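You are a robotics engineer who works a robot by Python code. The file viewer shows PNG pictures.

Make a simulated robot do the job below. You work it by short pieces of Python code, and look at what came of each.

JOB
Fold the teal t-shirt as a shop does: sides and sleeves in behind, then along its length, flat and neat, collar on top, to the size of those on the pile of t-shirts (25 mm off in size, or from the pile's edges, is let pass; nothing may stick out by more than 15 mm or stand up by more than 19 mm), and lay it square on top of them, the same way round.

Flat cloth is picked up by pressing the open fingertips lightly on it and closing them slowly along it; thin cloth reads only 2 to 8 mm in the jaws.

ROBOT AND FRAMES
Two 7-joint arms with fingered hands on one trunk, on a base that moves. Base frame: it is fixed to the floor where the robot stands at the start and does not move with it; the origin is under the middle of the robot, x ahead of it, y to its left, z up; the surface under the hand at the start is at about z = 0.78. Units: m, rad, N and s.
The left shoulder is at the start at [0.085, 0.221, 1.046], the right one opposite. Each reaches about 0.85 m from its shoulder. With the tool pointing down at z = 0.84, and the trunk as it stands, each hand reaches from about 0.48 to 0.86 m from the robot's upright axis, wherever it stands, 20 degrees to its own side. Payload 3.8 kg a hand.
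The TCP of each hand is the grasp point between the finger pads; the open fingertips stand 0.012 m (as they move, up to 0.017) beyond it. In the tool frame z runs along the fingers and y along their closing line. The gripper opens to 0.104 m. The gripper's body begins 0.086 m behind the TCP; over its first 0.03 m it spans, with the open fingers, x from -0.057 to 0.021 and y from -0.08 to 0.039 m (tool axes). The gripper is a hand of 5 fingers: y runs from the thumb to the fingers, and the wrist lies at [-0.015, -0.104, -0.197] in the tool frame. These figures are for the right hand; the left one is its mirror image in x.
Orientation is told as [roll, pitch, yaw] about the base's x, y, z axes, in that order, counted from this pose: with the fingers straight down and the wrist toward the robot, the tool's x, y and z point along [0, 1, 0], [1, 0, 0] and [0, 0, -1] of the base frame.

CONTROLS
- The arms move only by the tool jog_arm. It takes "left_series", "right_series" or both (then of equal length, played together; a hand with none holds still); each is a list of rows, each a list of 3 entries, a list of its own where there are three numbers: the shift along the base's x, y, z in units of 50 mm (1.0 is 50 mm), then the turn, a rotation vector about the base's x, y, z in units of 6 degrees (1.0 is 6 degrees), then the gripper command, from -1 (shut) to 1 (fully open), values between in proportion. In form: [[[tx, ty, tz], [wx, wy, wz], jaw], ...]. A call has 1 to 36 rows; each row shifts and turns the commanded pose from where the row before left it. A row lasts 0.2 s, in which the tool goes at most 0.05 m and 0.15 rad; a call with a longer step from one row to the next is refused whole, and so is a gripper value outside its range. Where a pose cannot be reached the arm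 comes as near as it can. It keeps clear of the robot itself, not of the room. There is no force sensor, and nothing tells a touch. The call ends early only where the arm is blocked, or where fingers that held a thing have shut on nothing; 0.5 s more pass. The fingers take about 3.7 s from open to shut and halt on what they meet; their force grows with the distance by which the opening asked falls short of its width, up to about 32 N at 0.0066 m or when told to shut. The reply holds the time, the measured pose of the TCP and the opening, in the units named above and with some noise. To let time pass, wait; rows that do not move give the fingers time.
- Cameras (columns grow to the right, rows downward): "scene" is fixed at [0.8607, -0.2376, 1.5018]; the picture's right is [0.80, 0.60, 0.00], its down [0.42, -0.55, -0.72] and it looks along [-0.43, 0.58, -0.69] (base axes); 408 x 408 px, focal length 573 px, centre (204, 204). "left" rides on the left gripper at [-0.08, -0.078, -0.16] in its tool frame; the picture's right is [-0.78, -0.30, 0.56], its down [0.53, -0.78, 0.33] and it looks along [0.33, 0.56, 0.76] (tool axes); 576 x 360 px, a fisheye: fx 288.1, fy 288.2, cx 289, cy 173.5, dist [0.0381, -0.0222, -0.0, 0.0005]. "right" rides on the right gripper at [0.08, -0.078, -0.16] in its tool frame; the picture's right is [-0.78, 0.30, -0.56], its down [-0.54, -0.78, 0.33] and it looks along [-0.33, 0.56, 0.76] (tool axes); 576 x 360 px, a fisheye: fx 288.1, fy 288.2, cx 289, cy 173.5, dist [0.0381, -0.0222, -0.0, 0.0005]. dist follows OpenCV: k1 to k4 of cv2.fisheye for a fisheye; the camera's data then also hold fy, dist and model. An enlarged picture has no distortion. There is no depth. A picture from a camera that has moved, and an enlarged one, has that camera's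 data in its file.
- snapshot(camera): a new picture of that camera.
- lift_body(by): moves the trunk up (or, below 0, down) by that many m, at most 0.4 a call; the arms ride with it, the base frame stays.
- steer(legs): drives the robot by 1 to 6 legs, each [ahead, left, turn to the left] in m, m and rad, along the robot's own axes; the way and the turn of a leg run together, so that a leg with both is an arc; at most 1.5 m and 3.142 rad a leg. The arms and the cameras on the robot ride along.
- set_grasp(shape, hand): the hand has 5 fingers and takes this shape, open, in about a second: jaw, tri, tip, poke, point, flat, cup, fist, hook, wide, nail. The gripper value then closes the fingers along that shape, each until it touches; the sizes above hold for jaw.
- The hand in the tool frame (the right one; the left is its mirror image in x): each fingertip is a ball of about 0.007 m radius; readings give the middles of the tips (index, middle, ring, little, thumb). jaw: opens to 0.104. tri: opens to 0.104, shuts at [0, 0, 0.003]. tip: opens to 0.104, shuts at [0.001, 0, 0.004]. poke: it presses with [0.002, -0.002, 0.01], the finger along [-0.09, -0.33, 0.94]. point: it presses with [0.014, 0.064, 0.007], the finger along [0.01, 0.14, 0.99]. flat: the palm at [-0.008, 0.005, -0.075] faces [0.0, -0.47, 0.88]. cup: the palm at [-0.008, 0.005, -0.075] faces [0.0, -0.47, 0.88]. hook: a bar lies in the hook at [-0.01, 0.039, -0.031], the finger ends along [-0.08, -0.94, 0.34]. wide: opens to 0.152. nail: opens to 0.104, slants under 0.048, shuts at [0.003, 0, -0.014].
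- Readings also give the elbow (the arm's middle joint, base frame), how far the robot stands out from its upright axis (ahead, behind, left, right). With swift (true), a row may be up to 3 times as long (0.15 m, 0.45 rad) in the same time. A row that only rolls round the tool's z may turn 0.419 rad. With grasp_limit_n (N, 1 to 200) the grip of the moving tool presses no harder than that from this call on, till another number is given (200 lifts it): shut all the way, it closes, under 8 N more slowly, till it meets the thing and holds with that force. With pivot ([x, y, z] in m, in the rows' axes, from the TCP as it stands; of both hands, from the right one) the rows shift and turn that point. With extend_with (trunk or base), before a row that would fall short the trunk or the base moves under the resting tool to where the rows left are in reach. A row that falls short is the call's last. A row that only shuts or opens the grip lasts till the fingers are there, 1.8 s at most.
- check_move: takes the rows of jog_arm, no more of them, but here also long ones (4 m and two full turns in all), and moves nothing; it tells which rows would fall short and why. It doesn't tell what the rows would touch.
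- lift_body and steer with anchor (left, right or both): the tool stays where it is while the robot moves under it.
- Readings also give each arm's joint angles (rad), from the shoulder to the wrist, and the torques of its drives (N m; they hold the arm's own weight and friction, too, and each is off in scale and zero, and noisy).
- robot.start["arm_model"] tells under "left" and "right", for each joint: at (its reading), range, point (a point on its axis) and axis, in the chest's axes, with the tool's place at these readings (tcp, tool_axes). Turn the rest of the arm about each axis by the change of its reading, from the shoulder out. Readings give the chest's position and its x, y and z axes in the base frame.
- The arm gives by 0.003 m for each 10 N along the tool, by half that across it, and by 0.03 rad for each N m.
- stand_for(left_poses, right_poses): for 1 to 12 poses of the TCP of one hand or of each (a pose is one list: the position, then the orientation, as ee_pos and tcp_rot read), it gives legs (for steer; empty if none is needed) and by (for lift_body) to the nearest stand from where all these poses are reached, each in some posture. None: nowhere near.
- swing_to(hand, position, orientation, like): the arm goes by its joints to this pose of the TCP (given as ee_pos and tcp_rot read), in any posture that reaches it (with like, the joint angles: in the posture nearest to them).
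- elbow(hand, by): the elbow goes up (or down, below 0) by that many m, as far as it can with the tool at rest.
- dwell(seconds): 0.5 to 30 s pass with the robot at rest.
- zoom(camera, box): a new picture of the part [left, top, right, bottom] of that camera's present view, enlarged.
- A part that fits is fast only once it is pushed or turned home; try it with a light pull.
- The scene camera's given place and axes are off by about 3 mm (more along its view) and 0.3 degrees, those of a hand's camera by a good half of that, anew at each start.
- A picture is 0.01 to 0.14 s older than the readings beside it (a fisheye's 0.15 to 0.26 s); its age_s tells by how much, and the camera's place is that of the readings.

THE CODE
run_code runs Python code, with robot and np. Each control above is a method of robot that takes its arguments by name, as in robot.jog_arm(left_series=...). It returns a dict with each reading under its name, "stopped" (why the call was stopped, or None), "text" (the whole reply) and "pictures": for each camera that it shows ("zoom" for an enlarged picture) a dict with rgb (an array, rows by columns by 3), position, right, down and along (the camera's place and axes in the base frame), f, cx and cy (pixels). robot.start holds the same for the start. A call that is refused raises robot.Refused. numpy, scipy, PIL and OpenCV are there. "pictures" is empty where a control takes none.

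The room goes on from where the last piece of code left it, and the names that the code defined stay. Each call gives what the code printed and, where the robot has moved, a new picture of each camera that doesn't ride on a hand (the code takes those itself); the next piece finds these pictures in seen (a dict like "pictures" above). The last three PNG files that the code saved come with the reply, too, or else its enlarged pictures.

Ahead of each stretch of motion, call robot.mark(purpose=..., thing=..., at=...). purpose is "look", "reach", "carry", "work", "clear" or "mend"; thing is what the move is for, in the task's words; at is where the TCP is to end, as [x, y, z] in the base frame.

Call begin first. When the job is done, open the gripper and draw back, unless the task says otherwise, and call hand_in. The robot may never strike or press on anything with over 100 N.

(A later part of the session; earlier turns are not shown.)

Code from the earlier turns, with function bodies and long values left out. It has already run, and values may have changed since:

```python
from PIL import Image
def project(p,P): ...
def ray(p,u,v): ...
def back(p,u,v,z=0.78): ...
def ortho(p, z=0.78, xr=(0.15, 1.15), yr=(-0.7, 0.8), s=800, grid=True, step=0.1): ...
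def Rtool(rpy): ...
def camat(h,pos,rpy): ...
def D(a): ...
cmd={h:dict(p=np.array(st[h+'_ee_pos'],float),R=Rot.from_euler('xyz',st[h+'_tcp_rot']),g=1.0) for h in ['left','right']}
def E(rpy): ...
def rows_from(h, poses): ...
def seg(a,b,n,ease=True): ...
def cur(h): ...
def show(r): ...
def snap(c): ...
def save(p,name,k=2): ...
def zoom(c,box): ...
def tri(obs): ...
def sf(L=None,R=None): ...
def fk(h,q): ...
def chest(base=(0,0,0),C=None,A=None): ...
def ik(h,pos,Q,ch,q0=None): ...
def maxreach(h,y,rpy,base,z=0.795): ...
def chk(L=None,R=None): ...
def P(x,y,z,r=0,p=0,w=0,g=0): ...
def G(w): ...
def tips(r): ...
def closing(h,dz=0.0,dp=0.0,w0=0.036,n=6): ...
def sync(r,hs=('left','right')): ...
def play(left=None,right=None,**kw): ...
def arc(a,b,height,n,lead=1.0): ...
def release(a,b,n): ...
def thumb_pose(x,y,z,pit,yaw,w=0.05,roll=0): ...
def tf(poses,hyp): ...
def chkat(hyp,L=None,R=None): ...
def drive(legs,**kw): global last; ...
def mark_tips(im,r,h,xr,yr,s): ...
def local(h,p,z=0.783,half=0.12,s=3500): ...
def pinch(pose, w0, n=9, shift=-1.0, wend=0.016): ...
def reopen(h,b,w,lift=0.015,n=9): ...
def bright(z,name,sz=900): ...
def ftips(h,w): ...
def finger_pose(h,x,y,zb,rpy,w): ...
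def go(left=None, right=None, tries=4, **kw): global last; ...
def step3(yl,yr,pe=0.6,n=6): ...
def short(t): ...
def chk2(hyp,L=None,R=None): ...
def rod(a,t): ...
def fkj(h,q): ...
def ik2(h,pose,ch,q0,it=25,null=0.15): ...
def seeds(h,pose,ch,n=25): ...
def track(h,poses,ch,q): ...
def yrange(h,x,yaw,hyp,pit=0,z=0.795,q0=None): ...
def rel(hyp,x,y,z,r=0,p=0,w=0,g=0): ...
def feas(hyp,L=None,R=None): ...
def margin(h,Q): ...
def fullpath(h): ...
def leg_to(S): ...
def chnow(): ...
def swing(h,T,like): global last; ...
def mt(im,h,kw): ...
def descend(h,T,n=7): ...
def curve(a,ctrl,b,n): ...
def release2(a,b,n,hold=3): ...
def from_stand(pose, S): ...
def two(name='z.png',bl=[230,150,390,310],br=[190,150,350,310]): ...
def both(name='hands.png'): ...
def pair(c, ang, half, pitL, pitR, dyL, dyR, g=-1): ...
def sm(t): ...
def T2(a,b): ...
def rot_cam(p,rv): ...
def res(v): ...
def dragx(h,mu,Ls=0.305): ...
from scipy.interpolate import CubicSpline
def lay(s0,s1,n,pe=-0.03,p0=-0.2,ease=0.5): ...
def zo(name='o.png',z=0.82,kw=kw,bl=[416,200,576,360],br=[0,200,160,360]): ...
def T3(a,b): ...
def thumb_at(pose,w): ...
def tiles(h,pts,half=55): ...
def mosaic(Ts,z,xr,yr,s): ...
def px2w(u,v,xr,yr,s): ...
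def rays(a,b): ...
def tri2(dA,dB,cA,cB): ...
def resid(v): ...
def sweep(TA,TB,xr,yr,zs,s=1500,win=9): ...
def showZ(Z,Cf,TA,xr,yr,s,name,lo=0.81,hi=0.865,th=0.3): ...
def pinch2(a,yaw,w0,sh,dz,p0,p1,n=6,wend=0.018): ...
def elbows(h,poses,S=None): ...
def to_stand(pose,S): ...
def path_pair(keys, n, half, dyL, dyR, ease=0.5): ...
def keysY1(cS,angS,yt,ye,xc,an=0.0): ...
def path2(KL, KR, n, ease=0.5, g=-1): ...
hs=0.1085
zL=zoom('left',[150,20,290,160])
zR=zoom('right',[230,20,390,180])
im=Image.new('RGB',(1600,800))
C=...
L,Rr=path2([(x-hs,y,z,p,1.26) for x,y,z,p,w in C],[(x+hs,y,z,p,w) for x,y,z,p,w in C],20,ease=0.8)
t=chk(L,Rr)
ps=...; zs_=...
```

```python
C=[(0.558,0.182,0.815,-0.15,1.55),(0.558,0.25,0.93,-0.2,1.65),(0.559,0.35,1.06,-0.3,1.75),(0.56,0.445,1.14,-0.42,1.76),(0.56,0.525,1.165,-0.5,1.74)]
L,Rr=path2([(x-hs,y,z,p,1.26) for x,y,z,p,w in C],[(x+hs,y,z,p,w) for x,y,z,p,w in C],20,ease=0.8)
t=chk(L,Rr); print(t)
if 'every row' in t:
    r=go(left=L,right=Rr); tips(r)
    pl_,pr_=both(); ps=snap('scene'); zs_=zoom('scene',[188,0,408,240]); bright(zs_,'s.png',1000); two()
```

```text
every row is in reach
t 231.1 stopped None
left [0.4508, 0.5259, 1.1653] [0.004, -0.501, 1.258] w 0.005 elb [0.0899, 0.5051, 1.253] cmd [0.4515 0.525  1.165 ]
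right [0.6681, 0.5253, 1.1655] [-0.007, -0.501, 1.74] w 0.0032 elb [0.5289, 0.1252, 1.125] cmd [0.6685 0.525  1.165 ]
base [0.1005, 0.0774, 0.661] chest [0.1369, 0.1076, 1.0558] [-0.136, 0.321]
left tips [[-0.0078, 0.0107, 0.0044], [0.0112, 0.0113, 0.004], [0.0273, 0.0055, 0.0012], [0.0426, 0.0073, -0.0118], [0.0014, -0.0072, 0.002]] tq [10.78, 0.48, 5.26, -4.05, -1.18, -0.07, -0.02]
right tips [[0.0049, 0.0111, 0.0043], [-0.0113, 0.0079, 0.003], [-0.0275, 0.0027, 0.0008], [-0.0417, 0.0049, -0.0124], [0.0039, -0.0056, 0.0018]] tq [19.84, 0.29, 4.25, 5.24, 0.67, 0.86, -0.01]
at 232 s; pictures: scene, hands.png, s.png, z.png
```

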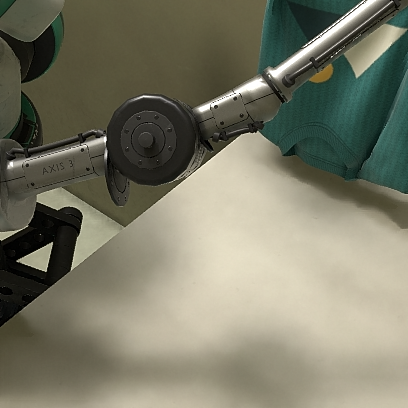

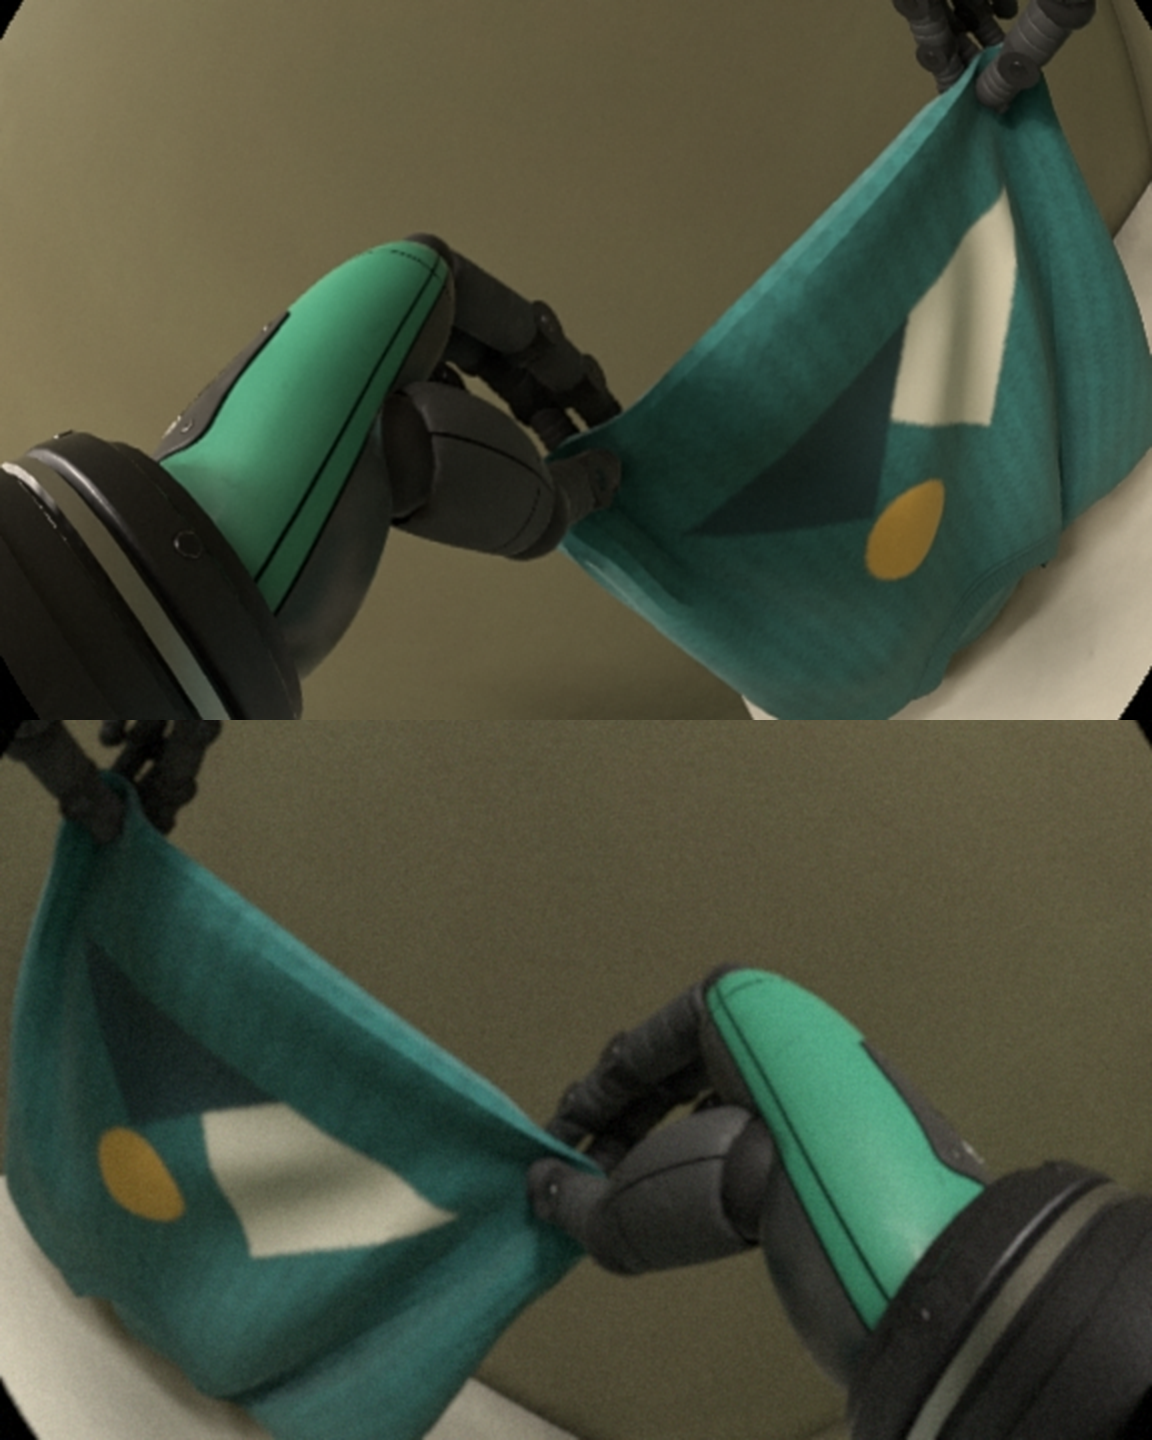

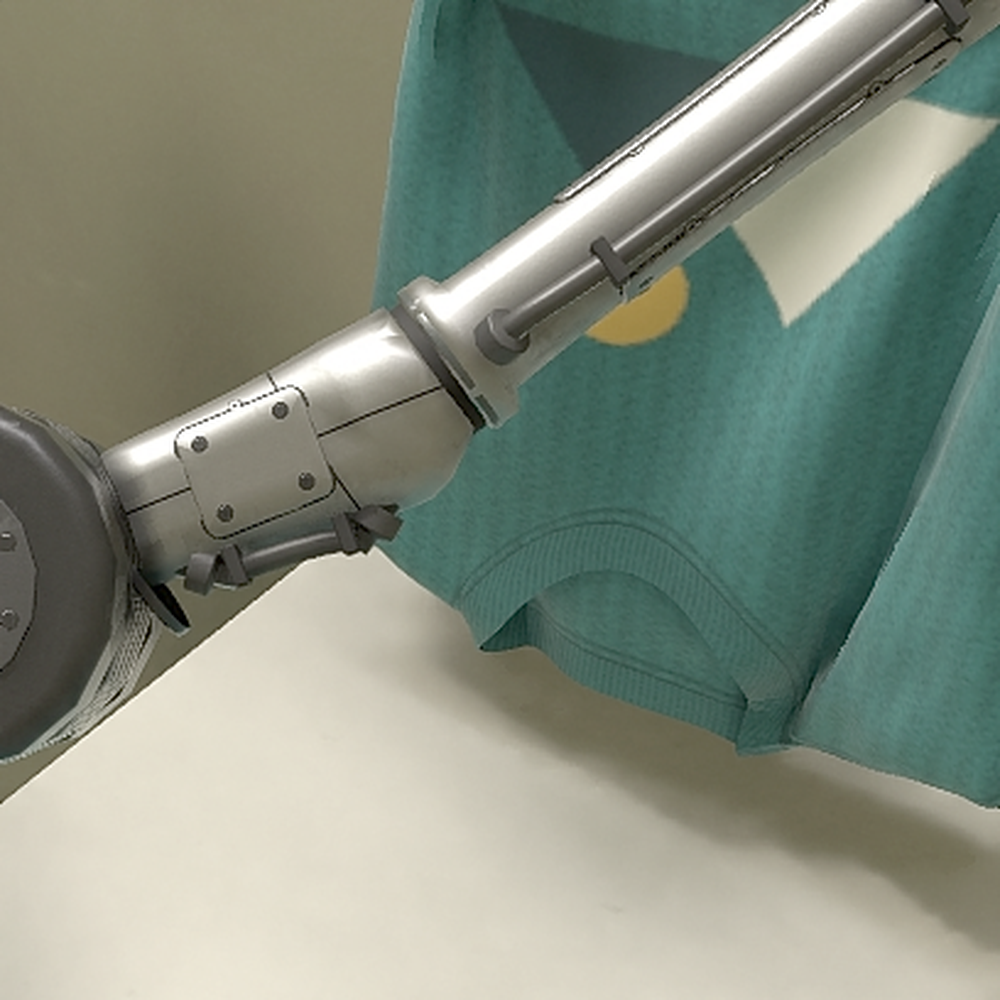

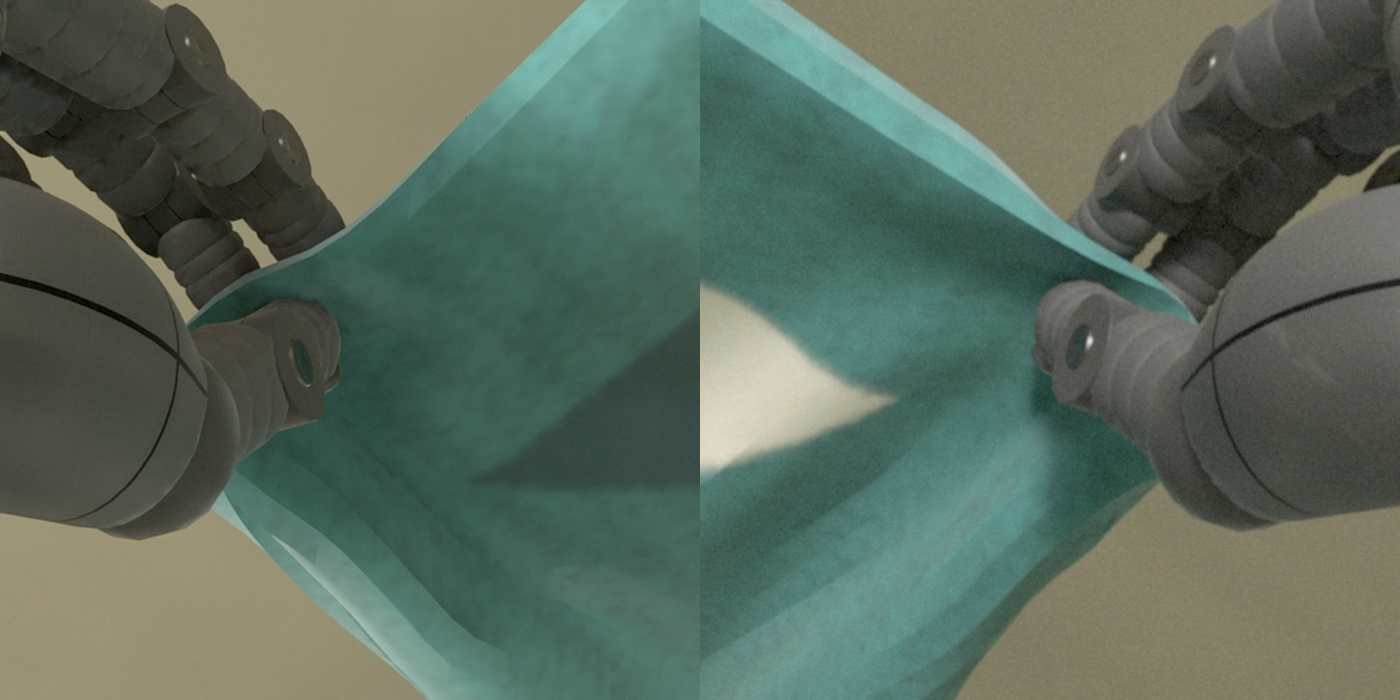

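```python
C=[(0.559,0.455,1.125,-0.45,1.76),(0.558,0.372,1.07,-0.36,1.78),(0.557,0.305,1.01,-0.28,1.75),(0.556,0.256,0.95,-0.21,1.7),(0.556,0.222,0.897,-0.17,1.64),(0.556,0.201,0.858,-0.15,1.6),(0.556,0.19,0.833,-0.15,1.57),(0.556,0.184,0.82,-0.15,1.55),(0.556,0.182,0.815,-0.15,1.55)]
L=[P(x-hs,y,z,0,p,1.26,-1) for x,y,z,p,w in C]; Rr=[P(x+hs,y,z,0,p,w,-1) for x,y,z,p,w in C]
t=chk(L,Rr); print(t)
if 'every row' in t:
    r=go(left=L,right=Rr,swift=True); tips(r)
    pl_,pr_=both(); ps=snap('scene'); zs_=zoom('scene',[128,100,408,380]); bright(zs_,'s.png',1000)
    ortho(ps,z=0.80,xr=(0.33,0.8),yr=(0.1,0.62),s=1800,step=0.05).save('o.png')
```

```text
every row is in reach
t 235.0 stopped None
left [0.4461, 0.1816, 0.8159] [0.0, -0.154, 1.262] w 0.005 elb [0.315, 0.3672, 1.085] cmd [0.4475 0.182  0.815 ]
right [0.6635, 0.1822, 0.8161] [0.0, -0.154, 1.552] w 0.0032 elb [0.516, -0.2399, 1.002] cmd [0.6645 0.182  0.815 ]
base [0.1005, 0.0774, 0.661] chest [0.1366, 0.1075, 1.0553] [-0.136, 0.321]
left tips [[-0.0078, 0.0107, 0.0044], [0.011, 0.0105, 0.0042], [0.0263, 0.0051, 0.0014], [0.0426, 0.0073, -0.0118], [0.0014, -0.0072, 0.002]] tq [9.14, 2.09, 6.03, 0.12, -0.21, -0.69, -0.02]
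right tips [[0.0049, 0.0111, 0.0043], [-0.0113, 0.0079, 0.003], [-0.0275, 0.0027, 0.0008], [-0.0417, 0.0049, -0.0124], [0.0039, -0.0056, 0.0018]] tq [10.02, 7.6, 8.53, 1.59, 0.23, 0.59, -0.02]
at 235 s; pictures: scene, hands.png, s.png, o.png
```

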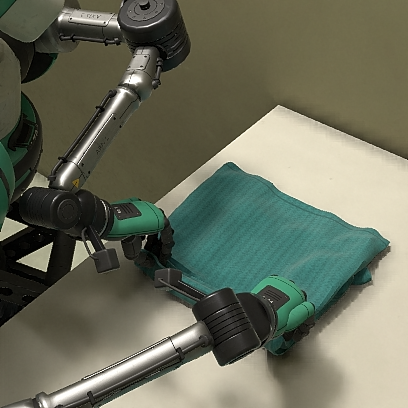

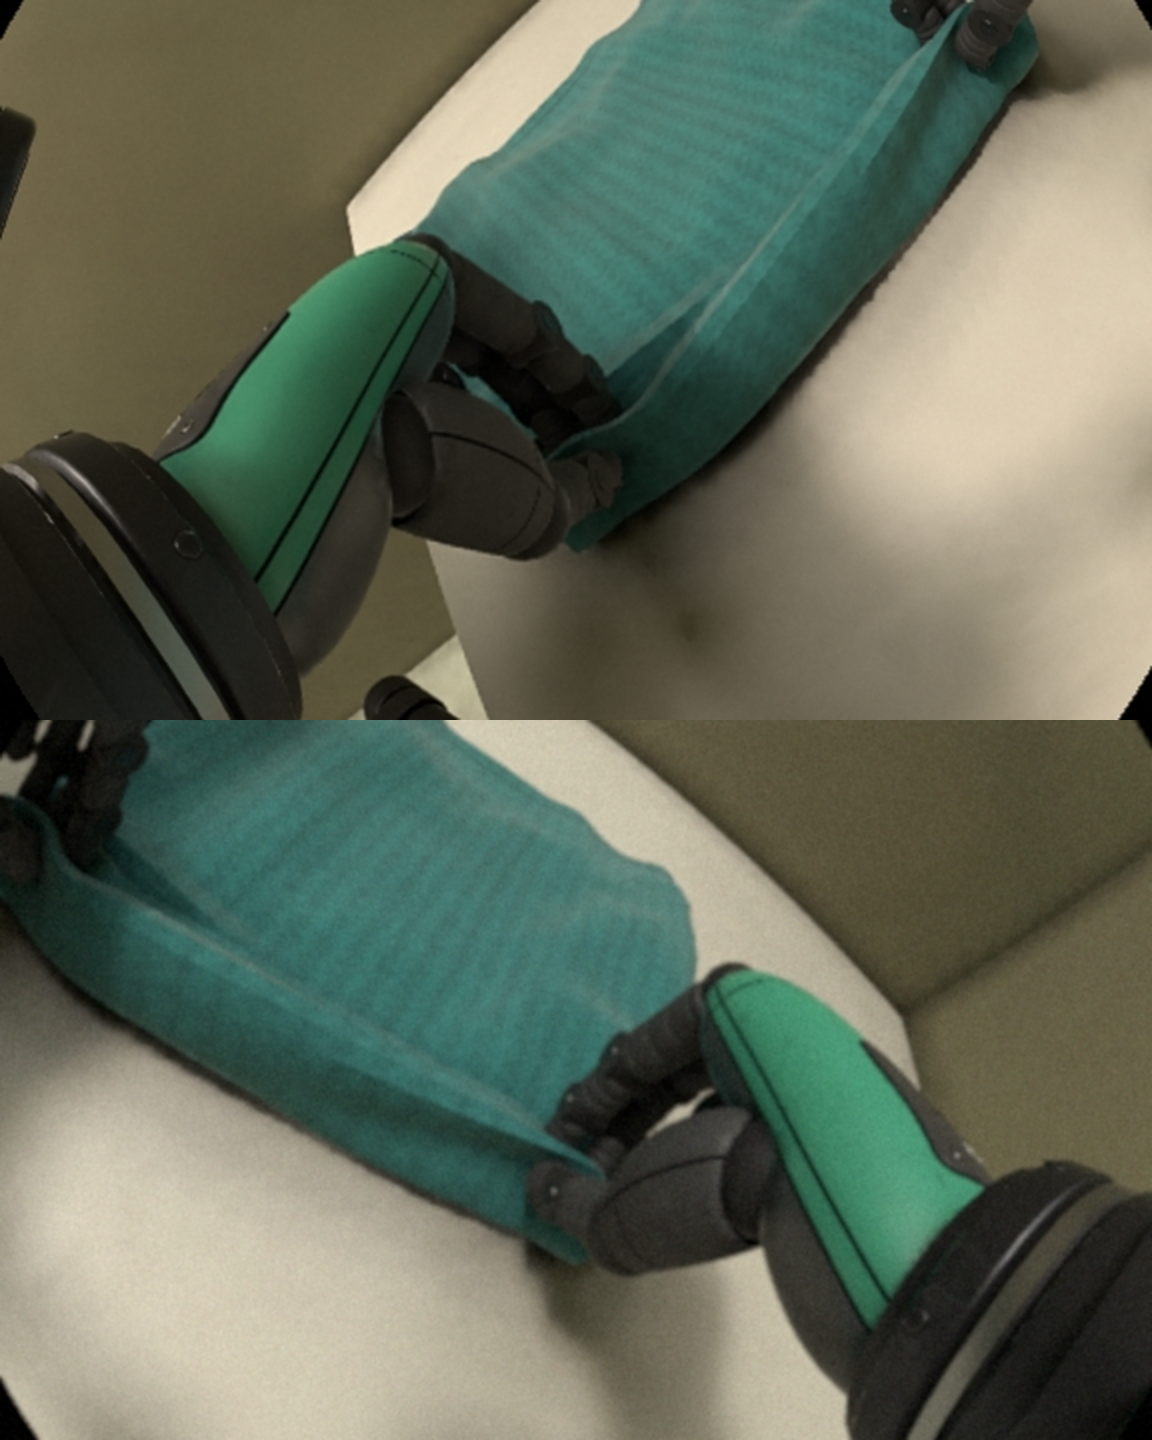

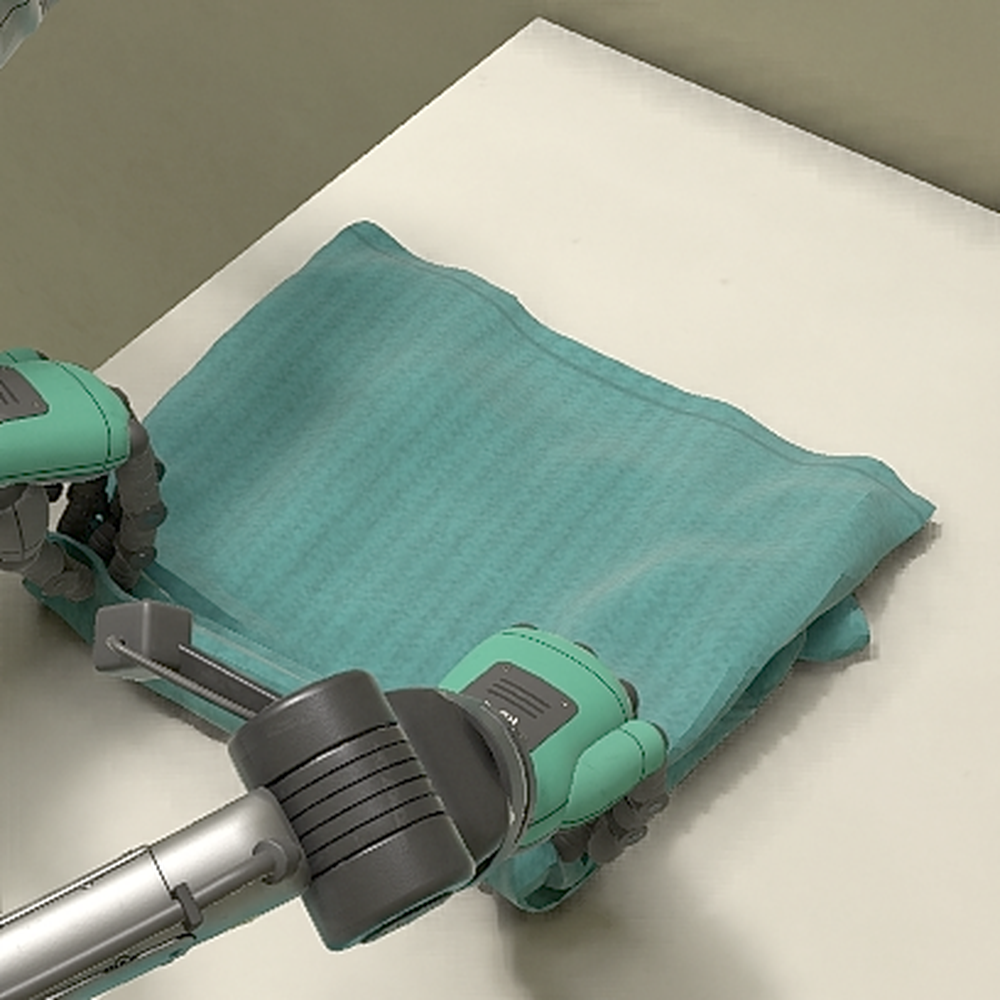

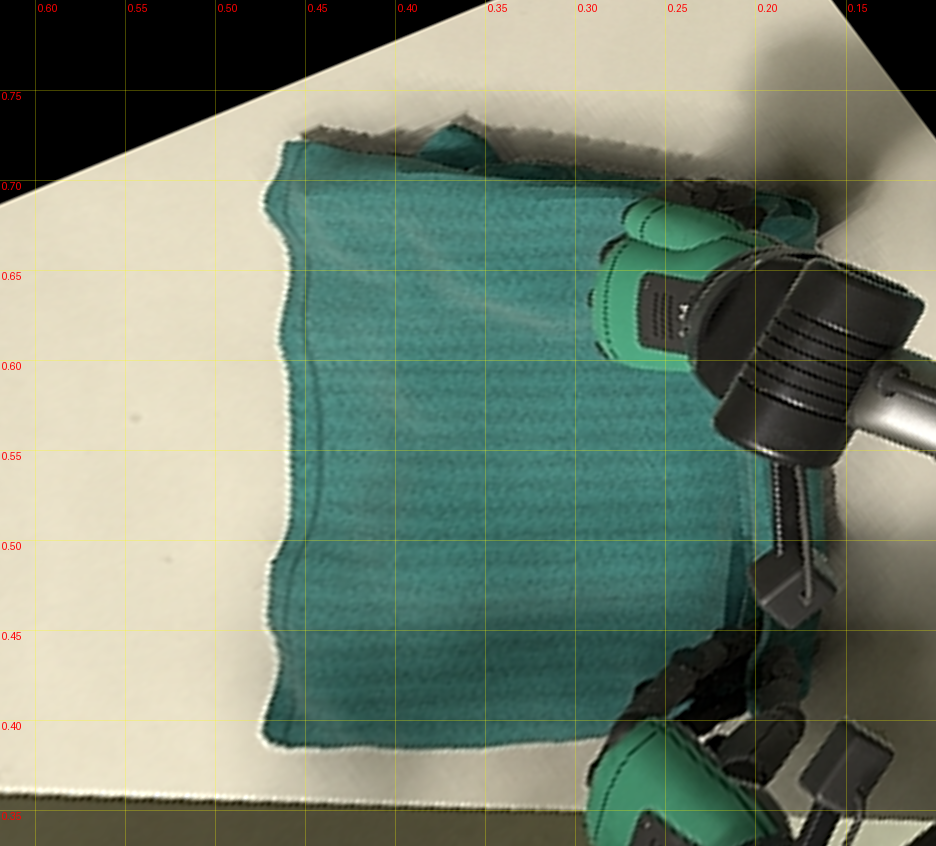

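```python
C=[(0.556,0.182,0.815,-0.15,1.55),(0.558,0.24,0.93,-0.2,1.65),(0.559,0.335,1.06,-0.3,1.75),(0.562,0.44,1.145,-0.42,1.76),(0.566,0.528,1.152,-0.5,1.75)]
L,Rr=path2([(x-hs,y,z,p,1.26) for x,y,z,p,w in C],[(x+hs,y,z,p,w) for x,y,z,p,w in C],20,ease=0.9)
t=chk(L,Rr); print(t)
if 'every row' in t:
    r=go(left=L,right=Rr); tips(r)
    pl_,pr_=both(); ps=snap('scene'); zs_=zoom('scene',[188,0,408,240]); bright(zs_,'s.png',1000); two()
```

```text
every row is in reach
t 240.0 stopped None
left [0.4564, 0.5279, 1.1524] [0.002, -0.501, 1.256] w 0.0048 elb [0.0948, 0.5091, 1.247] cmd [0.4575 0.528  1.152 ]
right [0.6738, 0.5285, 1.1525] [-0.005, -0.501, 1.749] w 0.0032 elb [0.5268, 0.1291, 1.1232] cmd [0.6745 0.528  1.152 ]
base [0.1005, 0.0774, 0.661] chest [0.1369, 0.108, 1.0551] [-0.136, 0.321]
left tips [[-0.0078, 0.0107, 0.0044], [0.011, 0.0113, 0.0039], [0.0263, 0.0051, 0.0014], [0.0426, 0.0073, -0.0118], [0.0014, -0.0072, 0.002]] tq [10.85, -0.49, 5.38, -3.51, -1.15, -0.07, 0.01]
right tips [[0.0049, 0.0111, 0.0043], [-0.0113, 0.0079, 0.003], [-0.0275, 0.0027, 0.0008], [-0.0417, 0.0049, -0.0124], [0.0039, -0.0056, 0.0018]] tq [20.61, -0.58, 4.15, 4.98, 0.69, 0.73, 0.02]
at 242 s; pictures: scene, hands.png, s.png, z.png
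```

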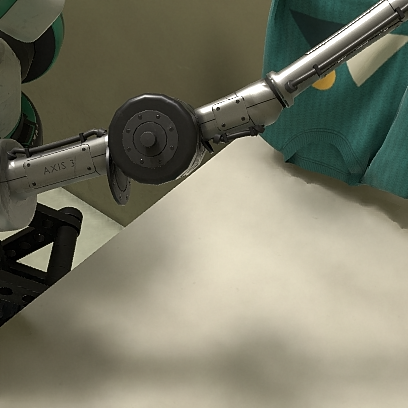

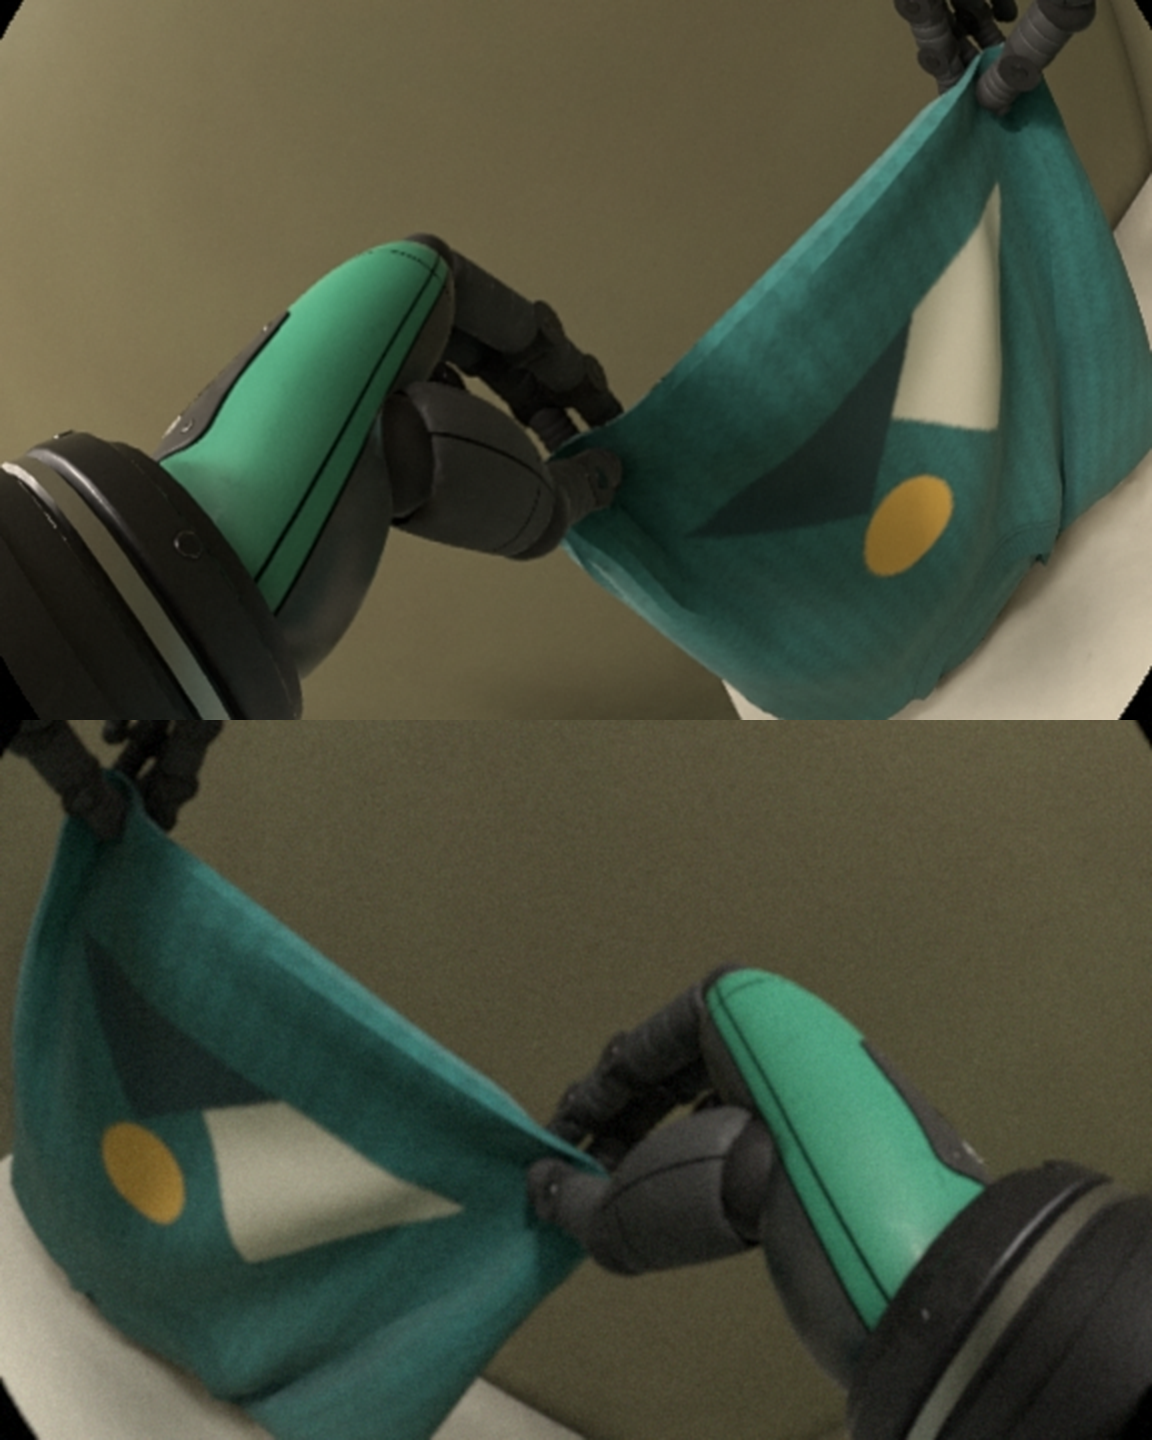

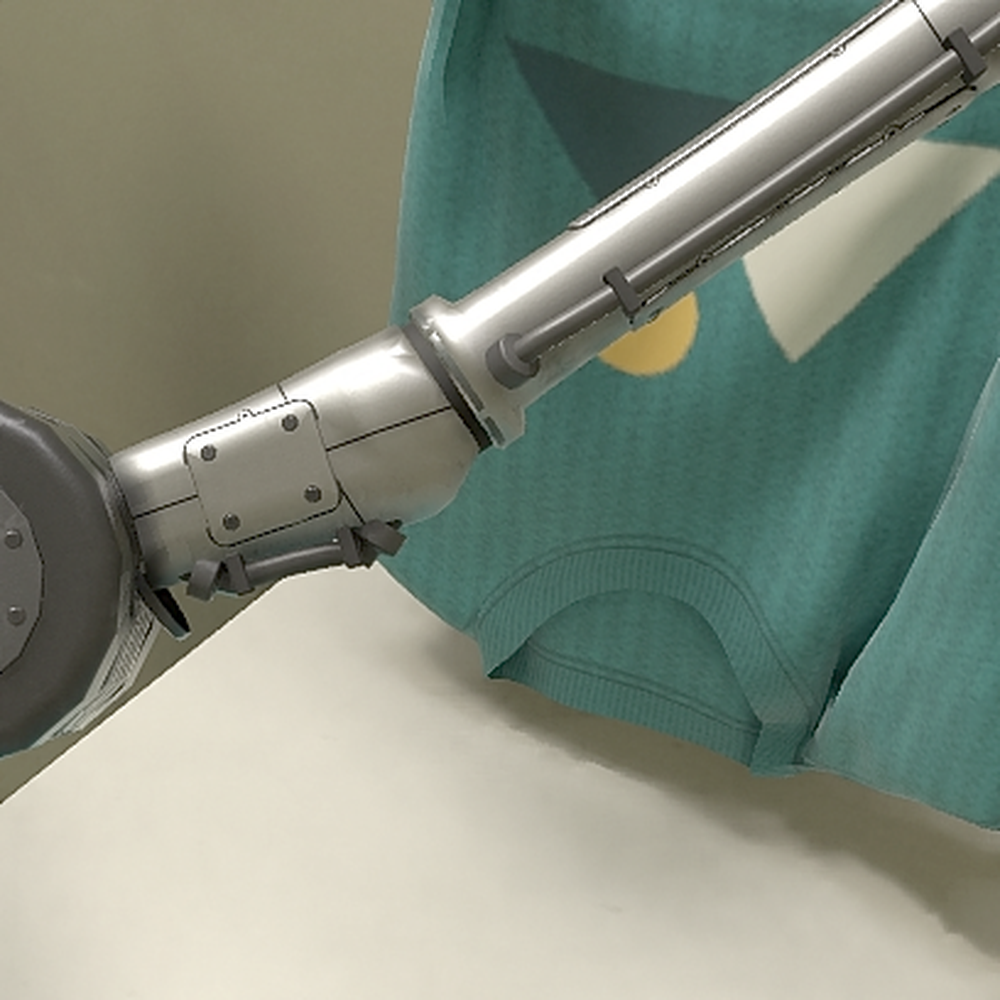

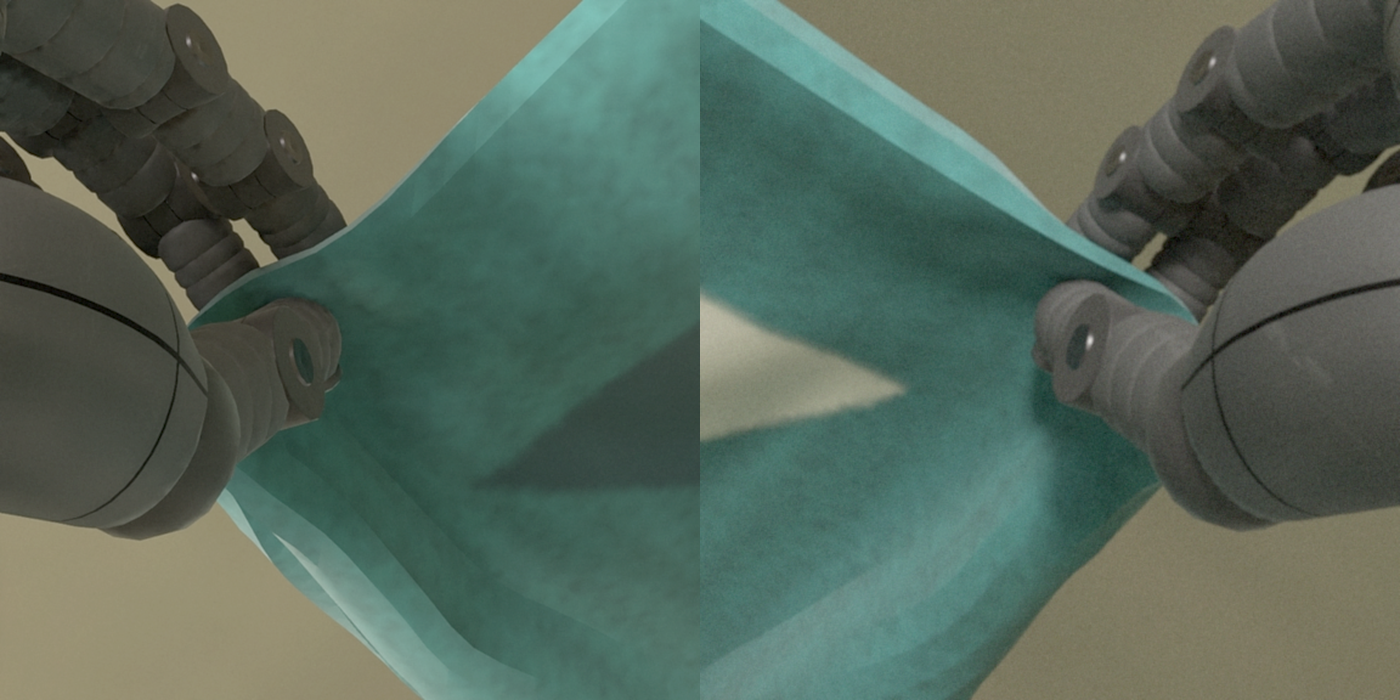

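```python
Hh,Ww=zs_['rgb'].shape[:2]; print(Hh,Ww)
S_=lambda u,v:(zs_,u*Ww/1000,v*Hh/1000)
print('near tip',tri([S_(492,677),(pl_,922/2,697/2)]))
print('far tip',tri([S_(755,775),(pl_,1045/2,562/2)]))
zL=zoom('left',[456,180,576,300]); zR=zoom('right',[100,260,220,360])
im=Image.new('RGB',(1600,800))
for i,z in enumerate([zL,zR]):
    a=np.clip((z['rgb']/255.)**0.65*255,0,255).astype(np.uint8); im.paste(Image.fromarray(a).resize((800,800),Image.LANCZOS),(800*i,0))
im.save('z.png'); print(zL['rgb'].shape,zR['rgb'].shape)
```

```text
408 408
near tip (array([0.4865, 0.5103, 0.8215]), [0.0023, 0.0023])
far tip (array([0.6134, 0.5138, 0.8285]), [0.0015, 0.0015])
(576, 576, 3) (576, 576, 3)
at 242 s; pictures: z.png
```

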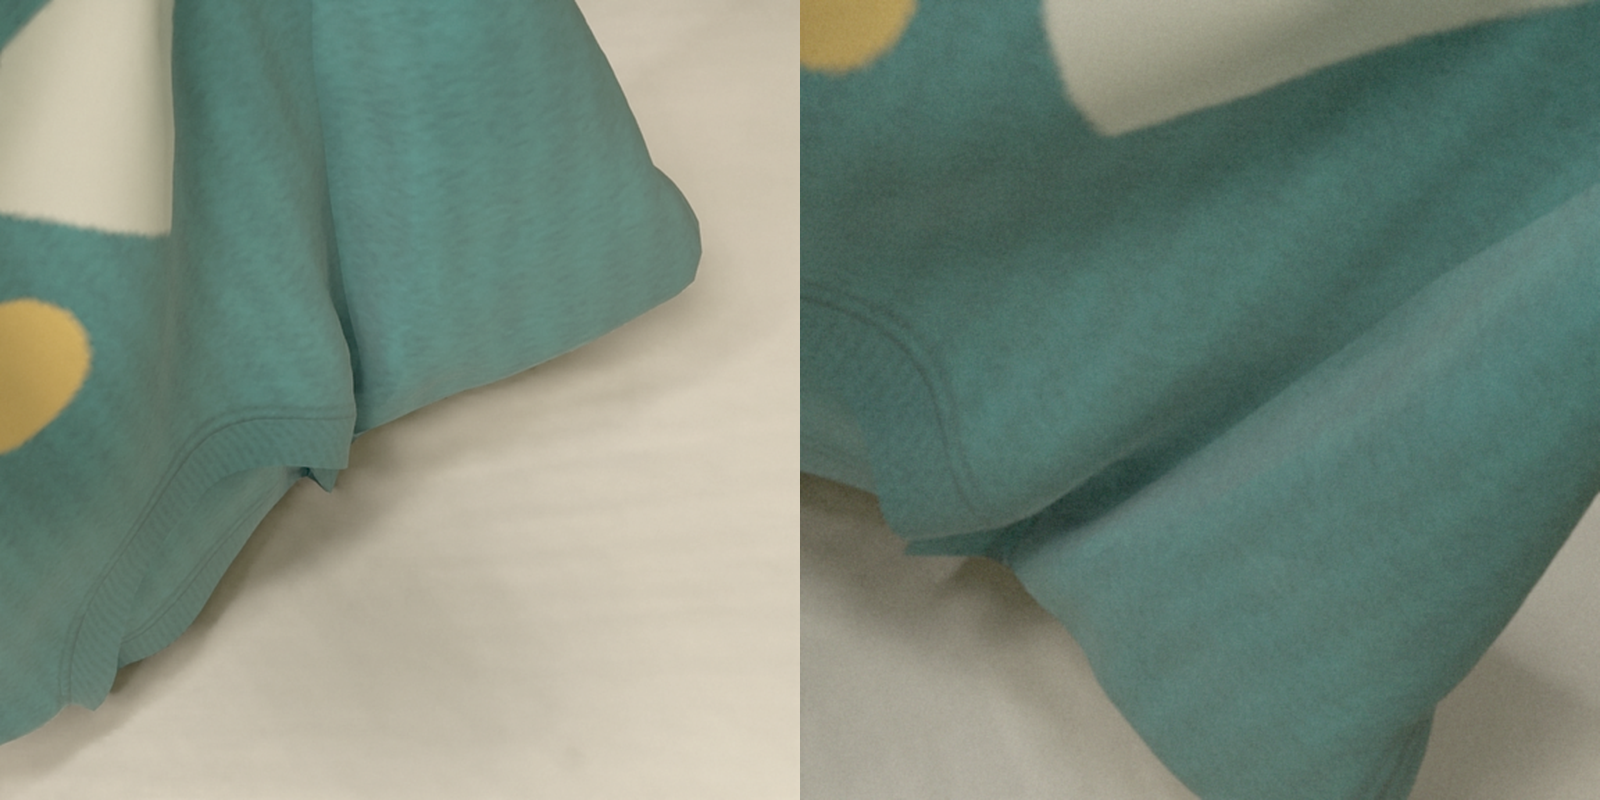

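```python
C=[(0.566,0.528,1.152,-0.5,1.75),(0.57,0.535,1.125,-0.5,1.75),(0.57,0.515,1.108,-0.48,1.76),(0.567,0.47,1.098,-0.44,1.78),(0.562,0.415,1.086,-0.38,1.8),(0.558,0.36,1.07,-0.33,1.8)]
L,Rr=path2([(x-hs,y,z,p,1.26) for x,y,z,p,w in C],[(x+hs,y,z,p,w) for x,y,z,p,w in C],17,ease=0.6)
t=chk(L,Rr); print(t)
if 'every row' in t:
    r=go(left=L,right=Rr); tips(r)
    pl_,pr_=both(); ps=snap('scene'); zs_=zoom('scene',[178,60,408,290]); bright(zs_,'s.png',1000)
```

```text
every row is in reach
t 246.1 stopped None
left [0.448, 0.3599, 1.0705] [0.003, -0.328, 1.26] w 0.0048 elb [0.162, 0.4491, 1.265] cmd [0.4495 0.36   1.07  ]
right [0.6653, 0.3603, 1.0704] [0.002, -0.332, 1.798] w 0.0032 elb [0.5932, -0.015, 1.0121] cmd [0.6665 0.36   1.07  ]
base [0.1005, 0.0774, 0.661] chest [0.1371, 0.1078, 1.0551] [-0.136, 0.321]
left tips [[-0.0078, 0.0107, 0.0044], [0.011, 0.0113, 0.0039], [0.0263, 0.0051, 0.0014], [0.0426, 0.0073, -0.0118], [0.0014, -0.0072, 0.002]] tq [8.82, 3.76, 4.47, -4.32, -0.84, -0.56, -0.02]
right tips [[0.0049, 0.0111, 0.0043], [-0.0113, 0.0079, 0.003], [-0.0275, 0.0027, 0.0008], [-0.0417, 0.0049, -0.0124], [0.0039, -0.0056, 0.0018]] tq [17.97, -0.1, 6.72, 3.04, 0.54, 0.78, -0.06]
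at 247 s; pictures: scene, hands.png, s.png
```

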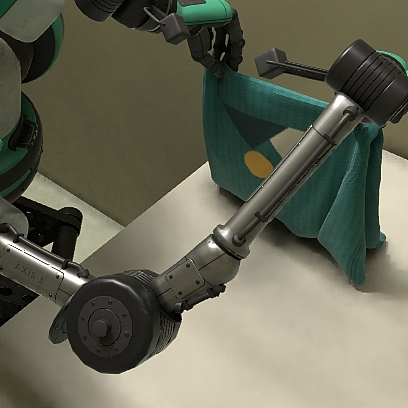

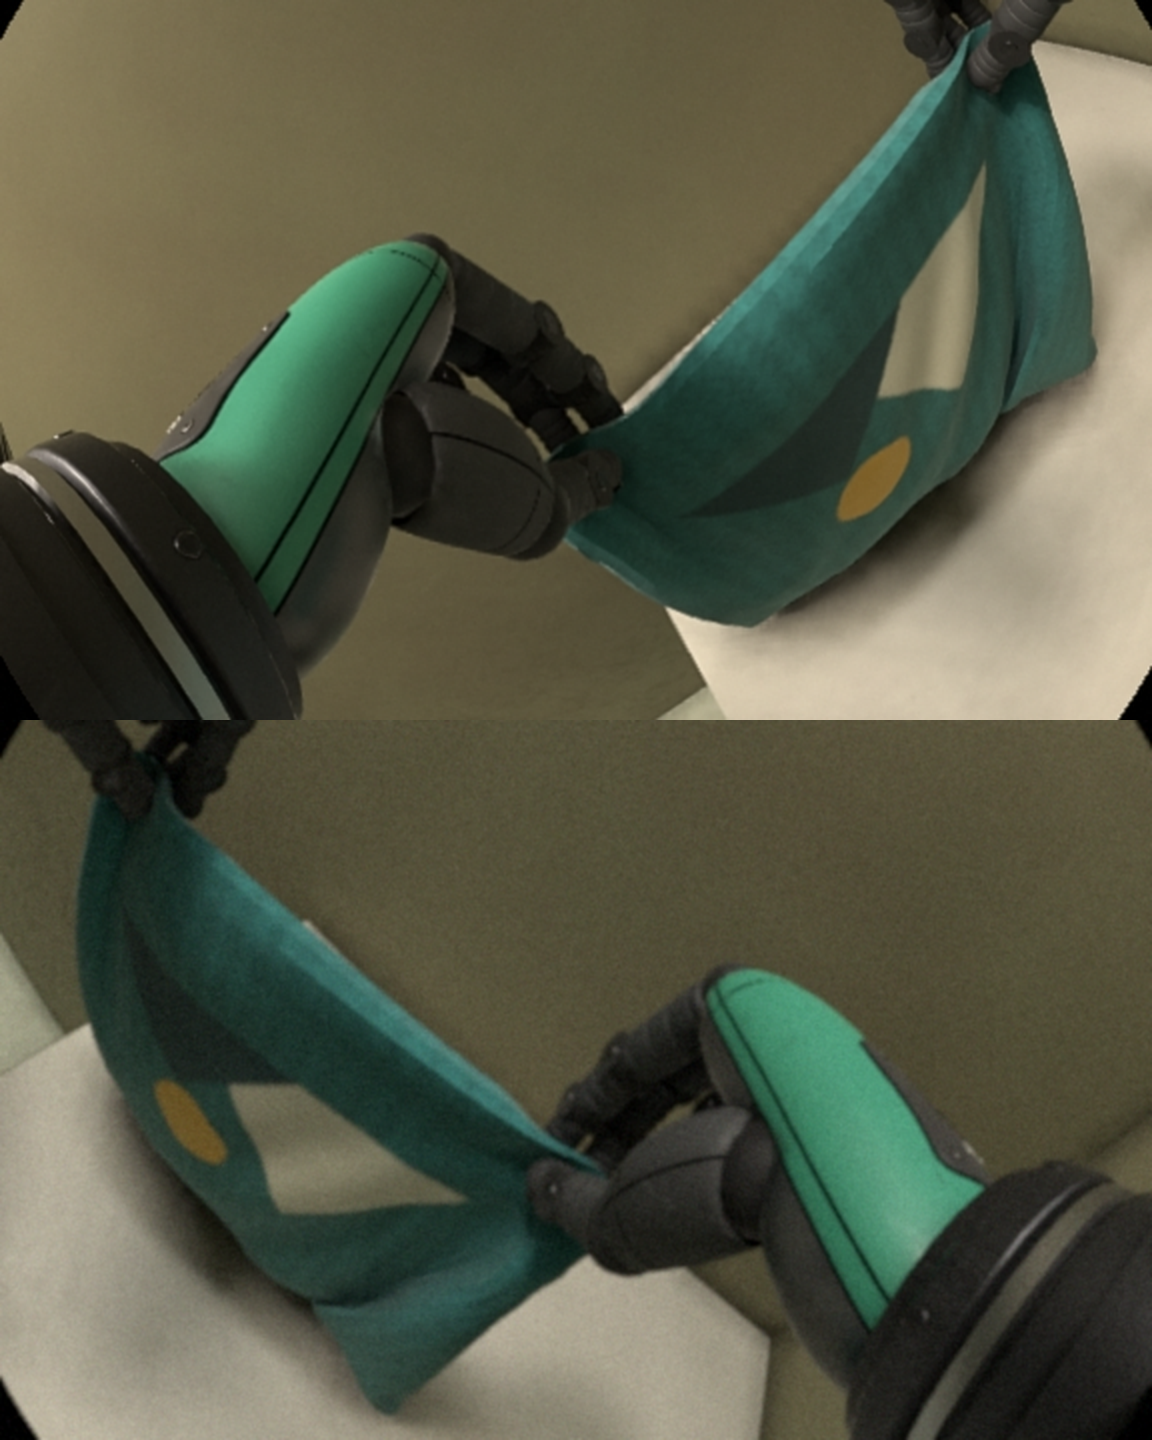

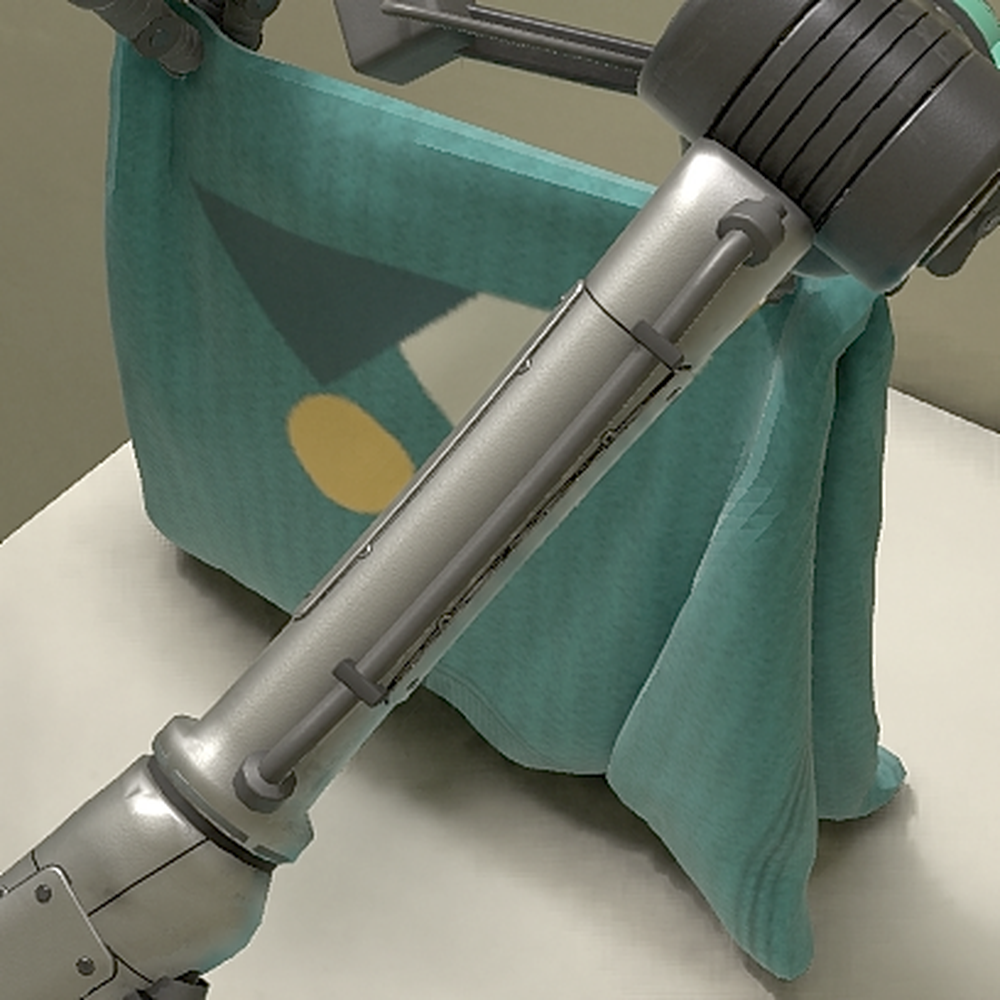

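```python
C=[(0.558,0.36,1.07,-0.33,1.8),(0.553,0.30,1.052,-0.28,1.8),(0.549,0.245,1.025,-0.24,1.78),(0.548,0.19,0.985,-0.2,1.74)]
L,Rr=path2([(x-hs,y,z,p,1.26) for x,y,z,p,w in C],[(x+hs,y,z,p,w) for x,y,z,p,w in C],11,ease=0.6)
t=chk(L,Rr); print(t)
if 'every row' in t:
    r=go(left=L,right=Rr); tips(r)
    pl_,pr_=both(); ps=snap('scene'); zs_=zoom('scene',[148,120,408,380]); bright(zs_,'s.png',1000)
```

```text
left hand would fall short: row 6, 7, 8, 9, 10, 11 (row 6: the arm would meet the robot's body; short by 0.01 m and 0.0 rad; the last pose is in reach with the trunk moved by 0.05 m; with extend_with the robot looks for a place from which the rows are in reach)
at 247 s; pictures: scene
```

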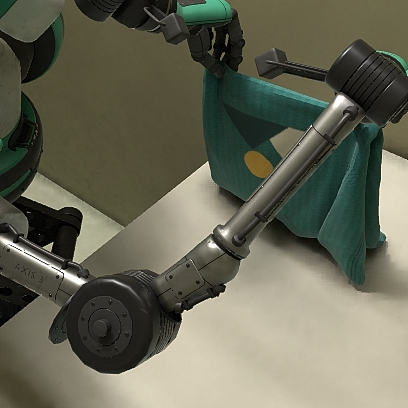

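```python
S5=(0.10,-0.02,0.66)
r=drive([leg_to(S5)],anchor='both')
for h in ['left','right']: cmd[h]['g']=-1
a,b=cur('left'),cur('right'); c=(a[0]+b[0])/2; print(c,np.linalg.norm(a[0]-b[0])/2)
C=[(c[0],c[1],c[2],-0.33,1.8),(0.553,0.295,1.05,-0.28,1.8),(0.552,0.235,1.015,-0.24,1.78),(0.553,0.18,0.96,-0.2,1.74)]
L,Rr=path2([(x-hs,y,z,p,1.26) for x,y,z,p,w in C],[(x+hs,y,z,p,w) for x,y,z,p,w in C],12,ease=0.6)
t=chk(L,Rr); print(t)
if 'every row' in t:
    r=go(left=L,right=Rr); tips(r)
pl_,pr_=both(); ps=snap('scene'); zs_=zoom('scene',[148,120,408,380]); bright(zs_,'s.png',1000)
```

```text
t 249.5 stopped None
left [0.4479, 0.3622, 1.0699] [0.0, -0.33, 1.26] w 0.0048 elb [0.118, 0.4051, 1.246] cmd [0.4479 0.3622 1.0699]
right [0.6649, 0.3624, 1.0701] [0.002, -0.33, 1.8] w 0.0032 elb [0.5737, -0.0301, 1.043] cmd [0.6649 0.3624 1.0701]
base [0.0957, -0.0172, 0.661] chest [0.1366, 0.0118, 1.0555] [-0.136, 0.321]
[0.5564 0.3623 1.07  ] 0.10850009216585949
every row is in reach
t 252.9 stopped None
left [0.4449, 0.1792, 0.9603] [0.0, -0.203, 1.262] w 0.0048 elb [0.2281, 0.319, 1.233] cmd [0.4445 0.18   0.96  ]
right [0.662, 0.1792, 0.9603] [-0.002, -0.199, 1.738] w 0.0032 elb [0.575, -0.211, 0.9639] cmd [0.6615 0.18   0.96  ]
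base [0.0957, -0.0172, 0.661] chest [0.1365, 0.0109, 1.0561] [-0.136, 0.321]
left tips [[-0.0078, 0.0107, 0.0044], [0.0108, 0.0091, 0.0037], [0.0263, 0.0051, 0.0014], [0.0426, 0.0073, -0.0118], [0.0014, -0.0072, 0.002]] tq [9.04, 5.3, 4.94, -3.29, -0.56, -0.68, 0.03]
right tips [[0.0049, 0.0111, 0.0043], [-0.0113, 0.0079, 0.003], [-0.0275, 0.0027, 0.0008], [-0.0417, 0.0049, -0.0124], [0.0039, -0.0056, 0.0018]] tq [14.04, 2.61, 7.8, 2.44, 0.32, 0.79, -0.04]
at 253 s; pictures: scene, hands.png, s.png
```

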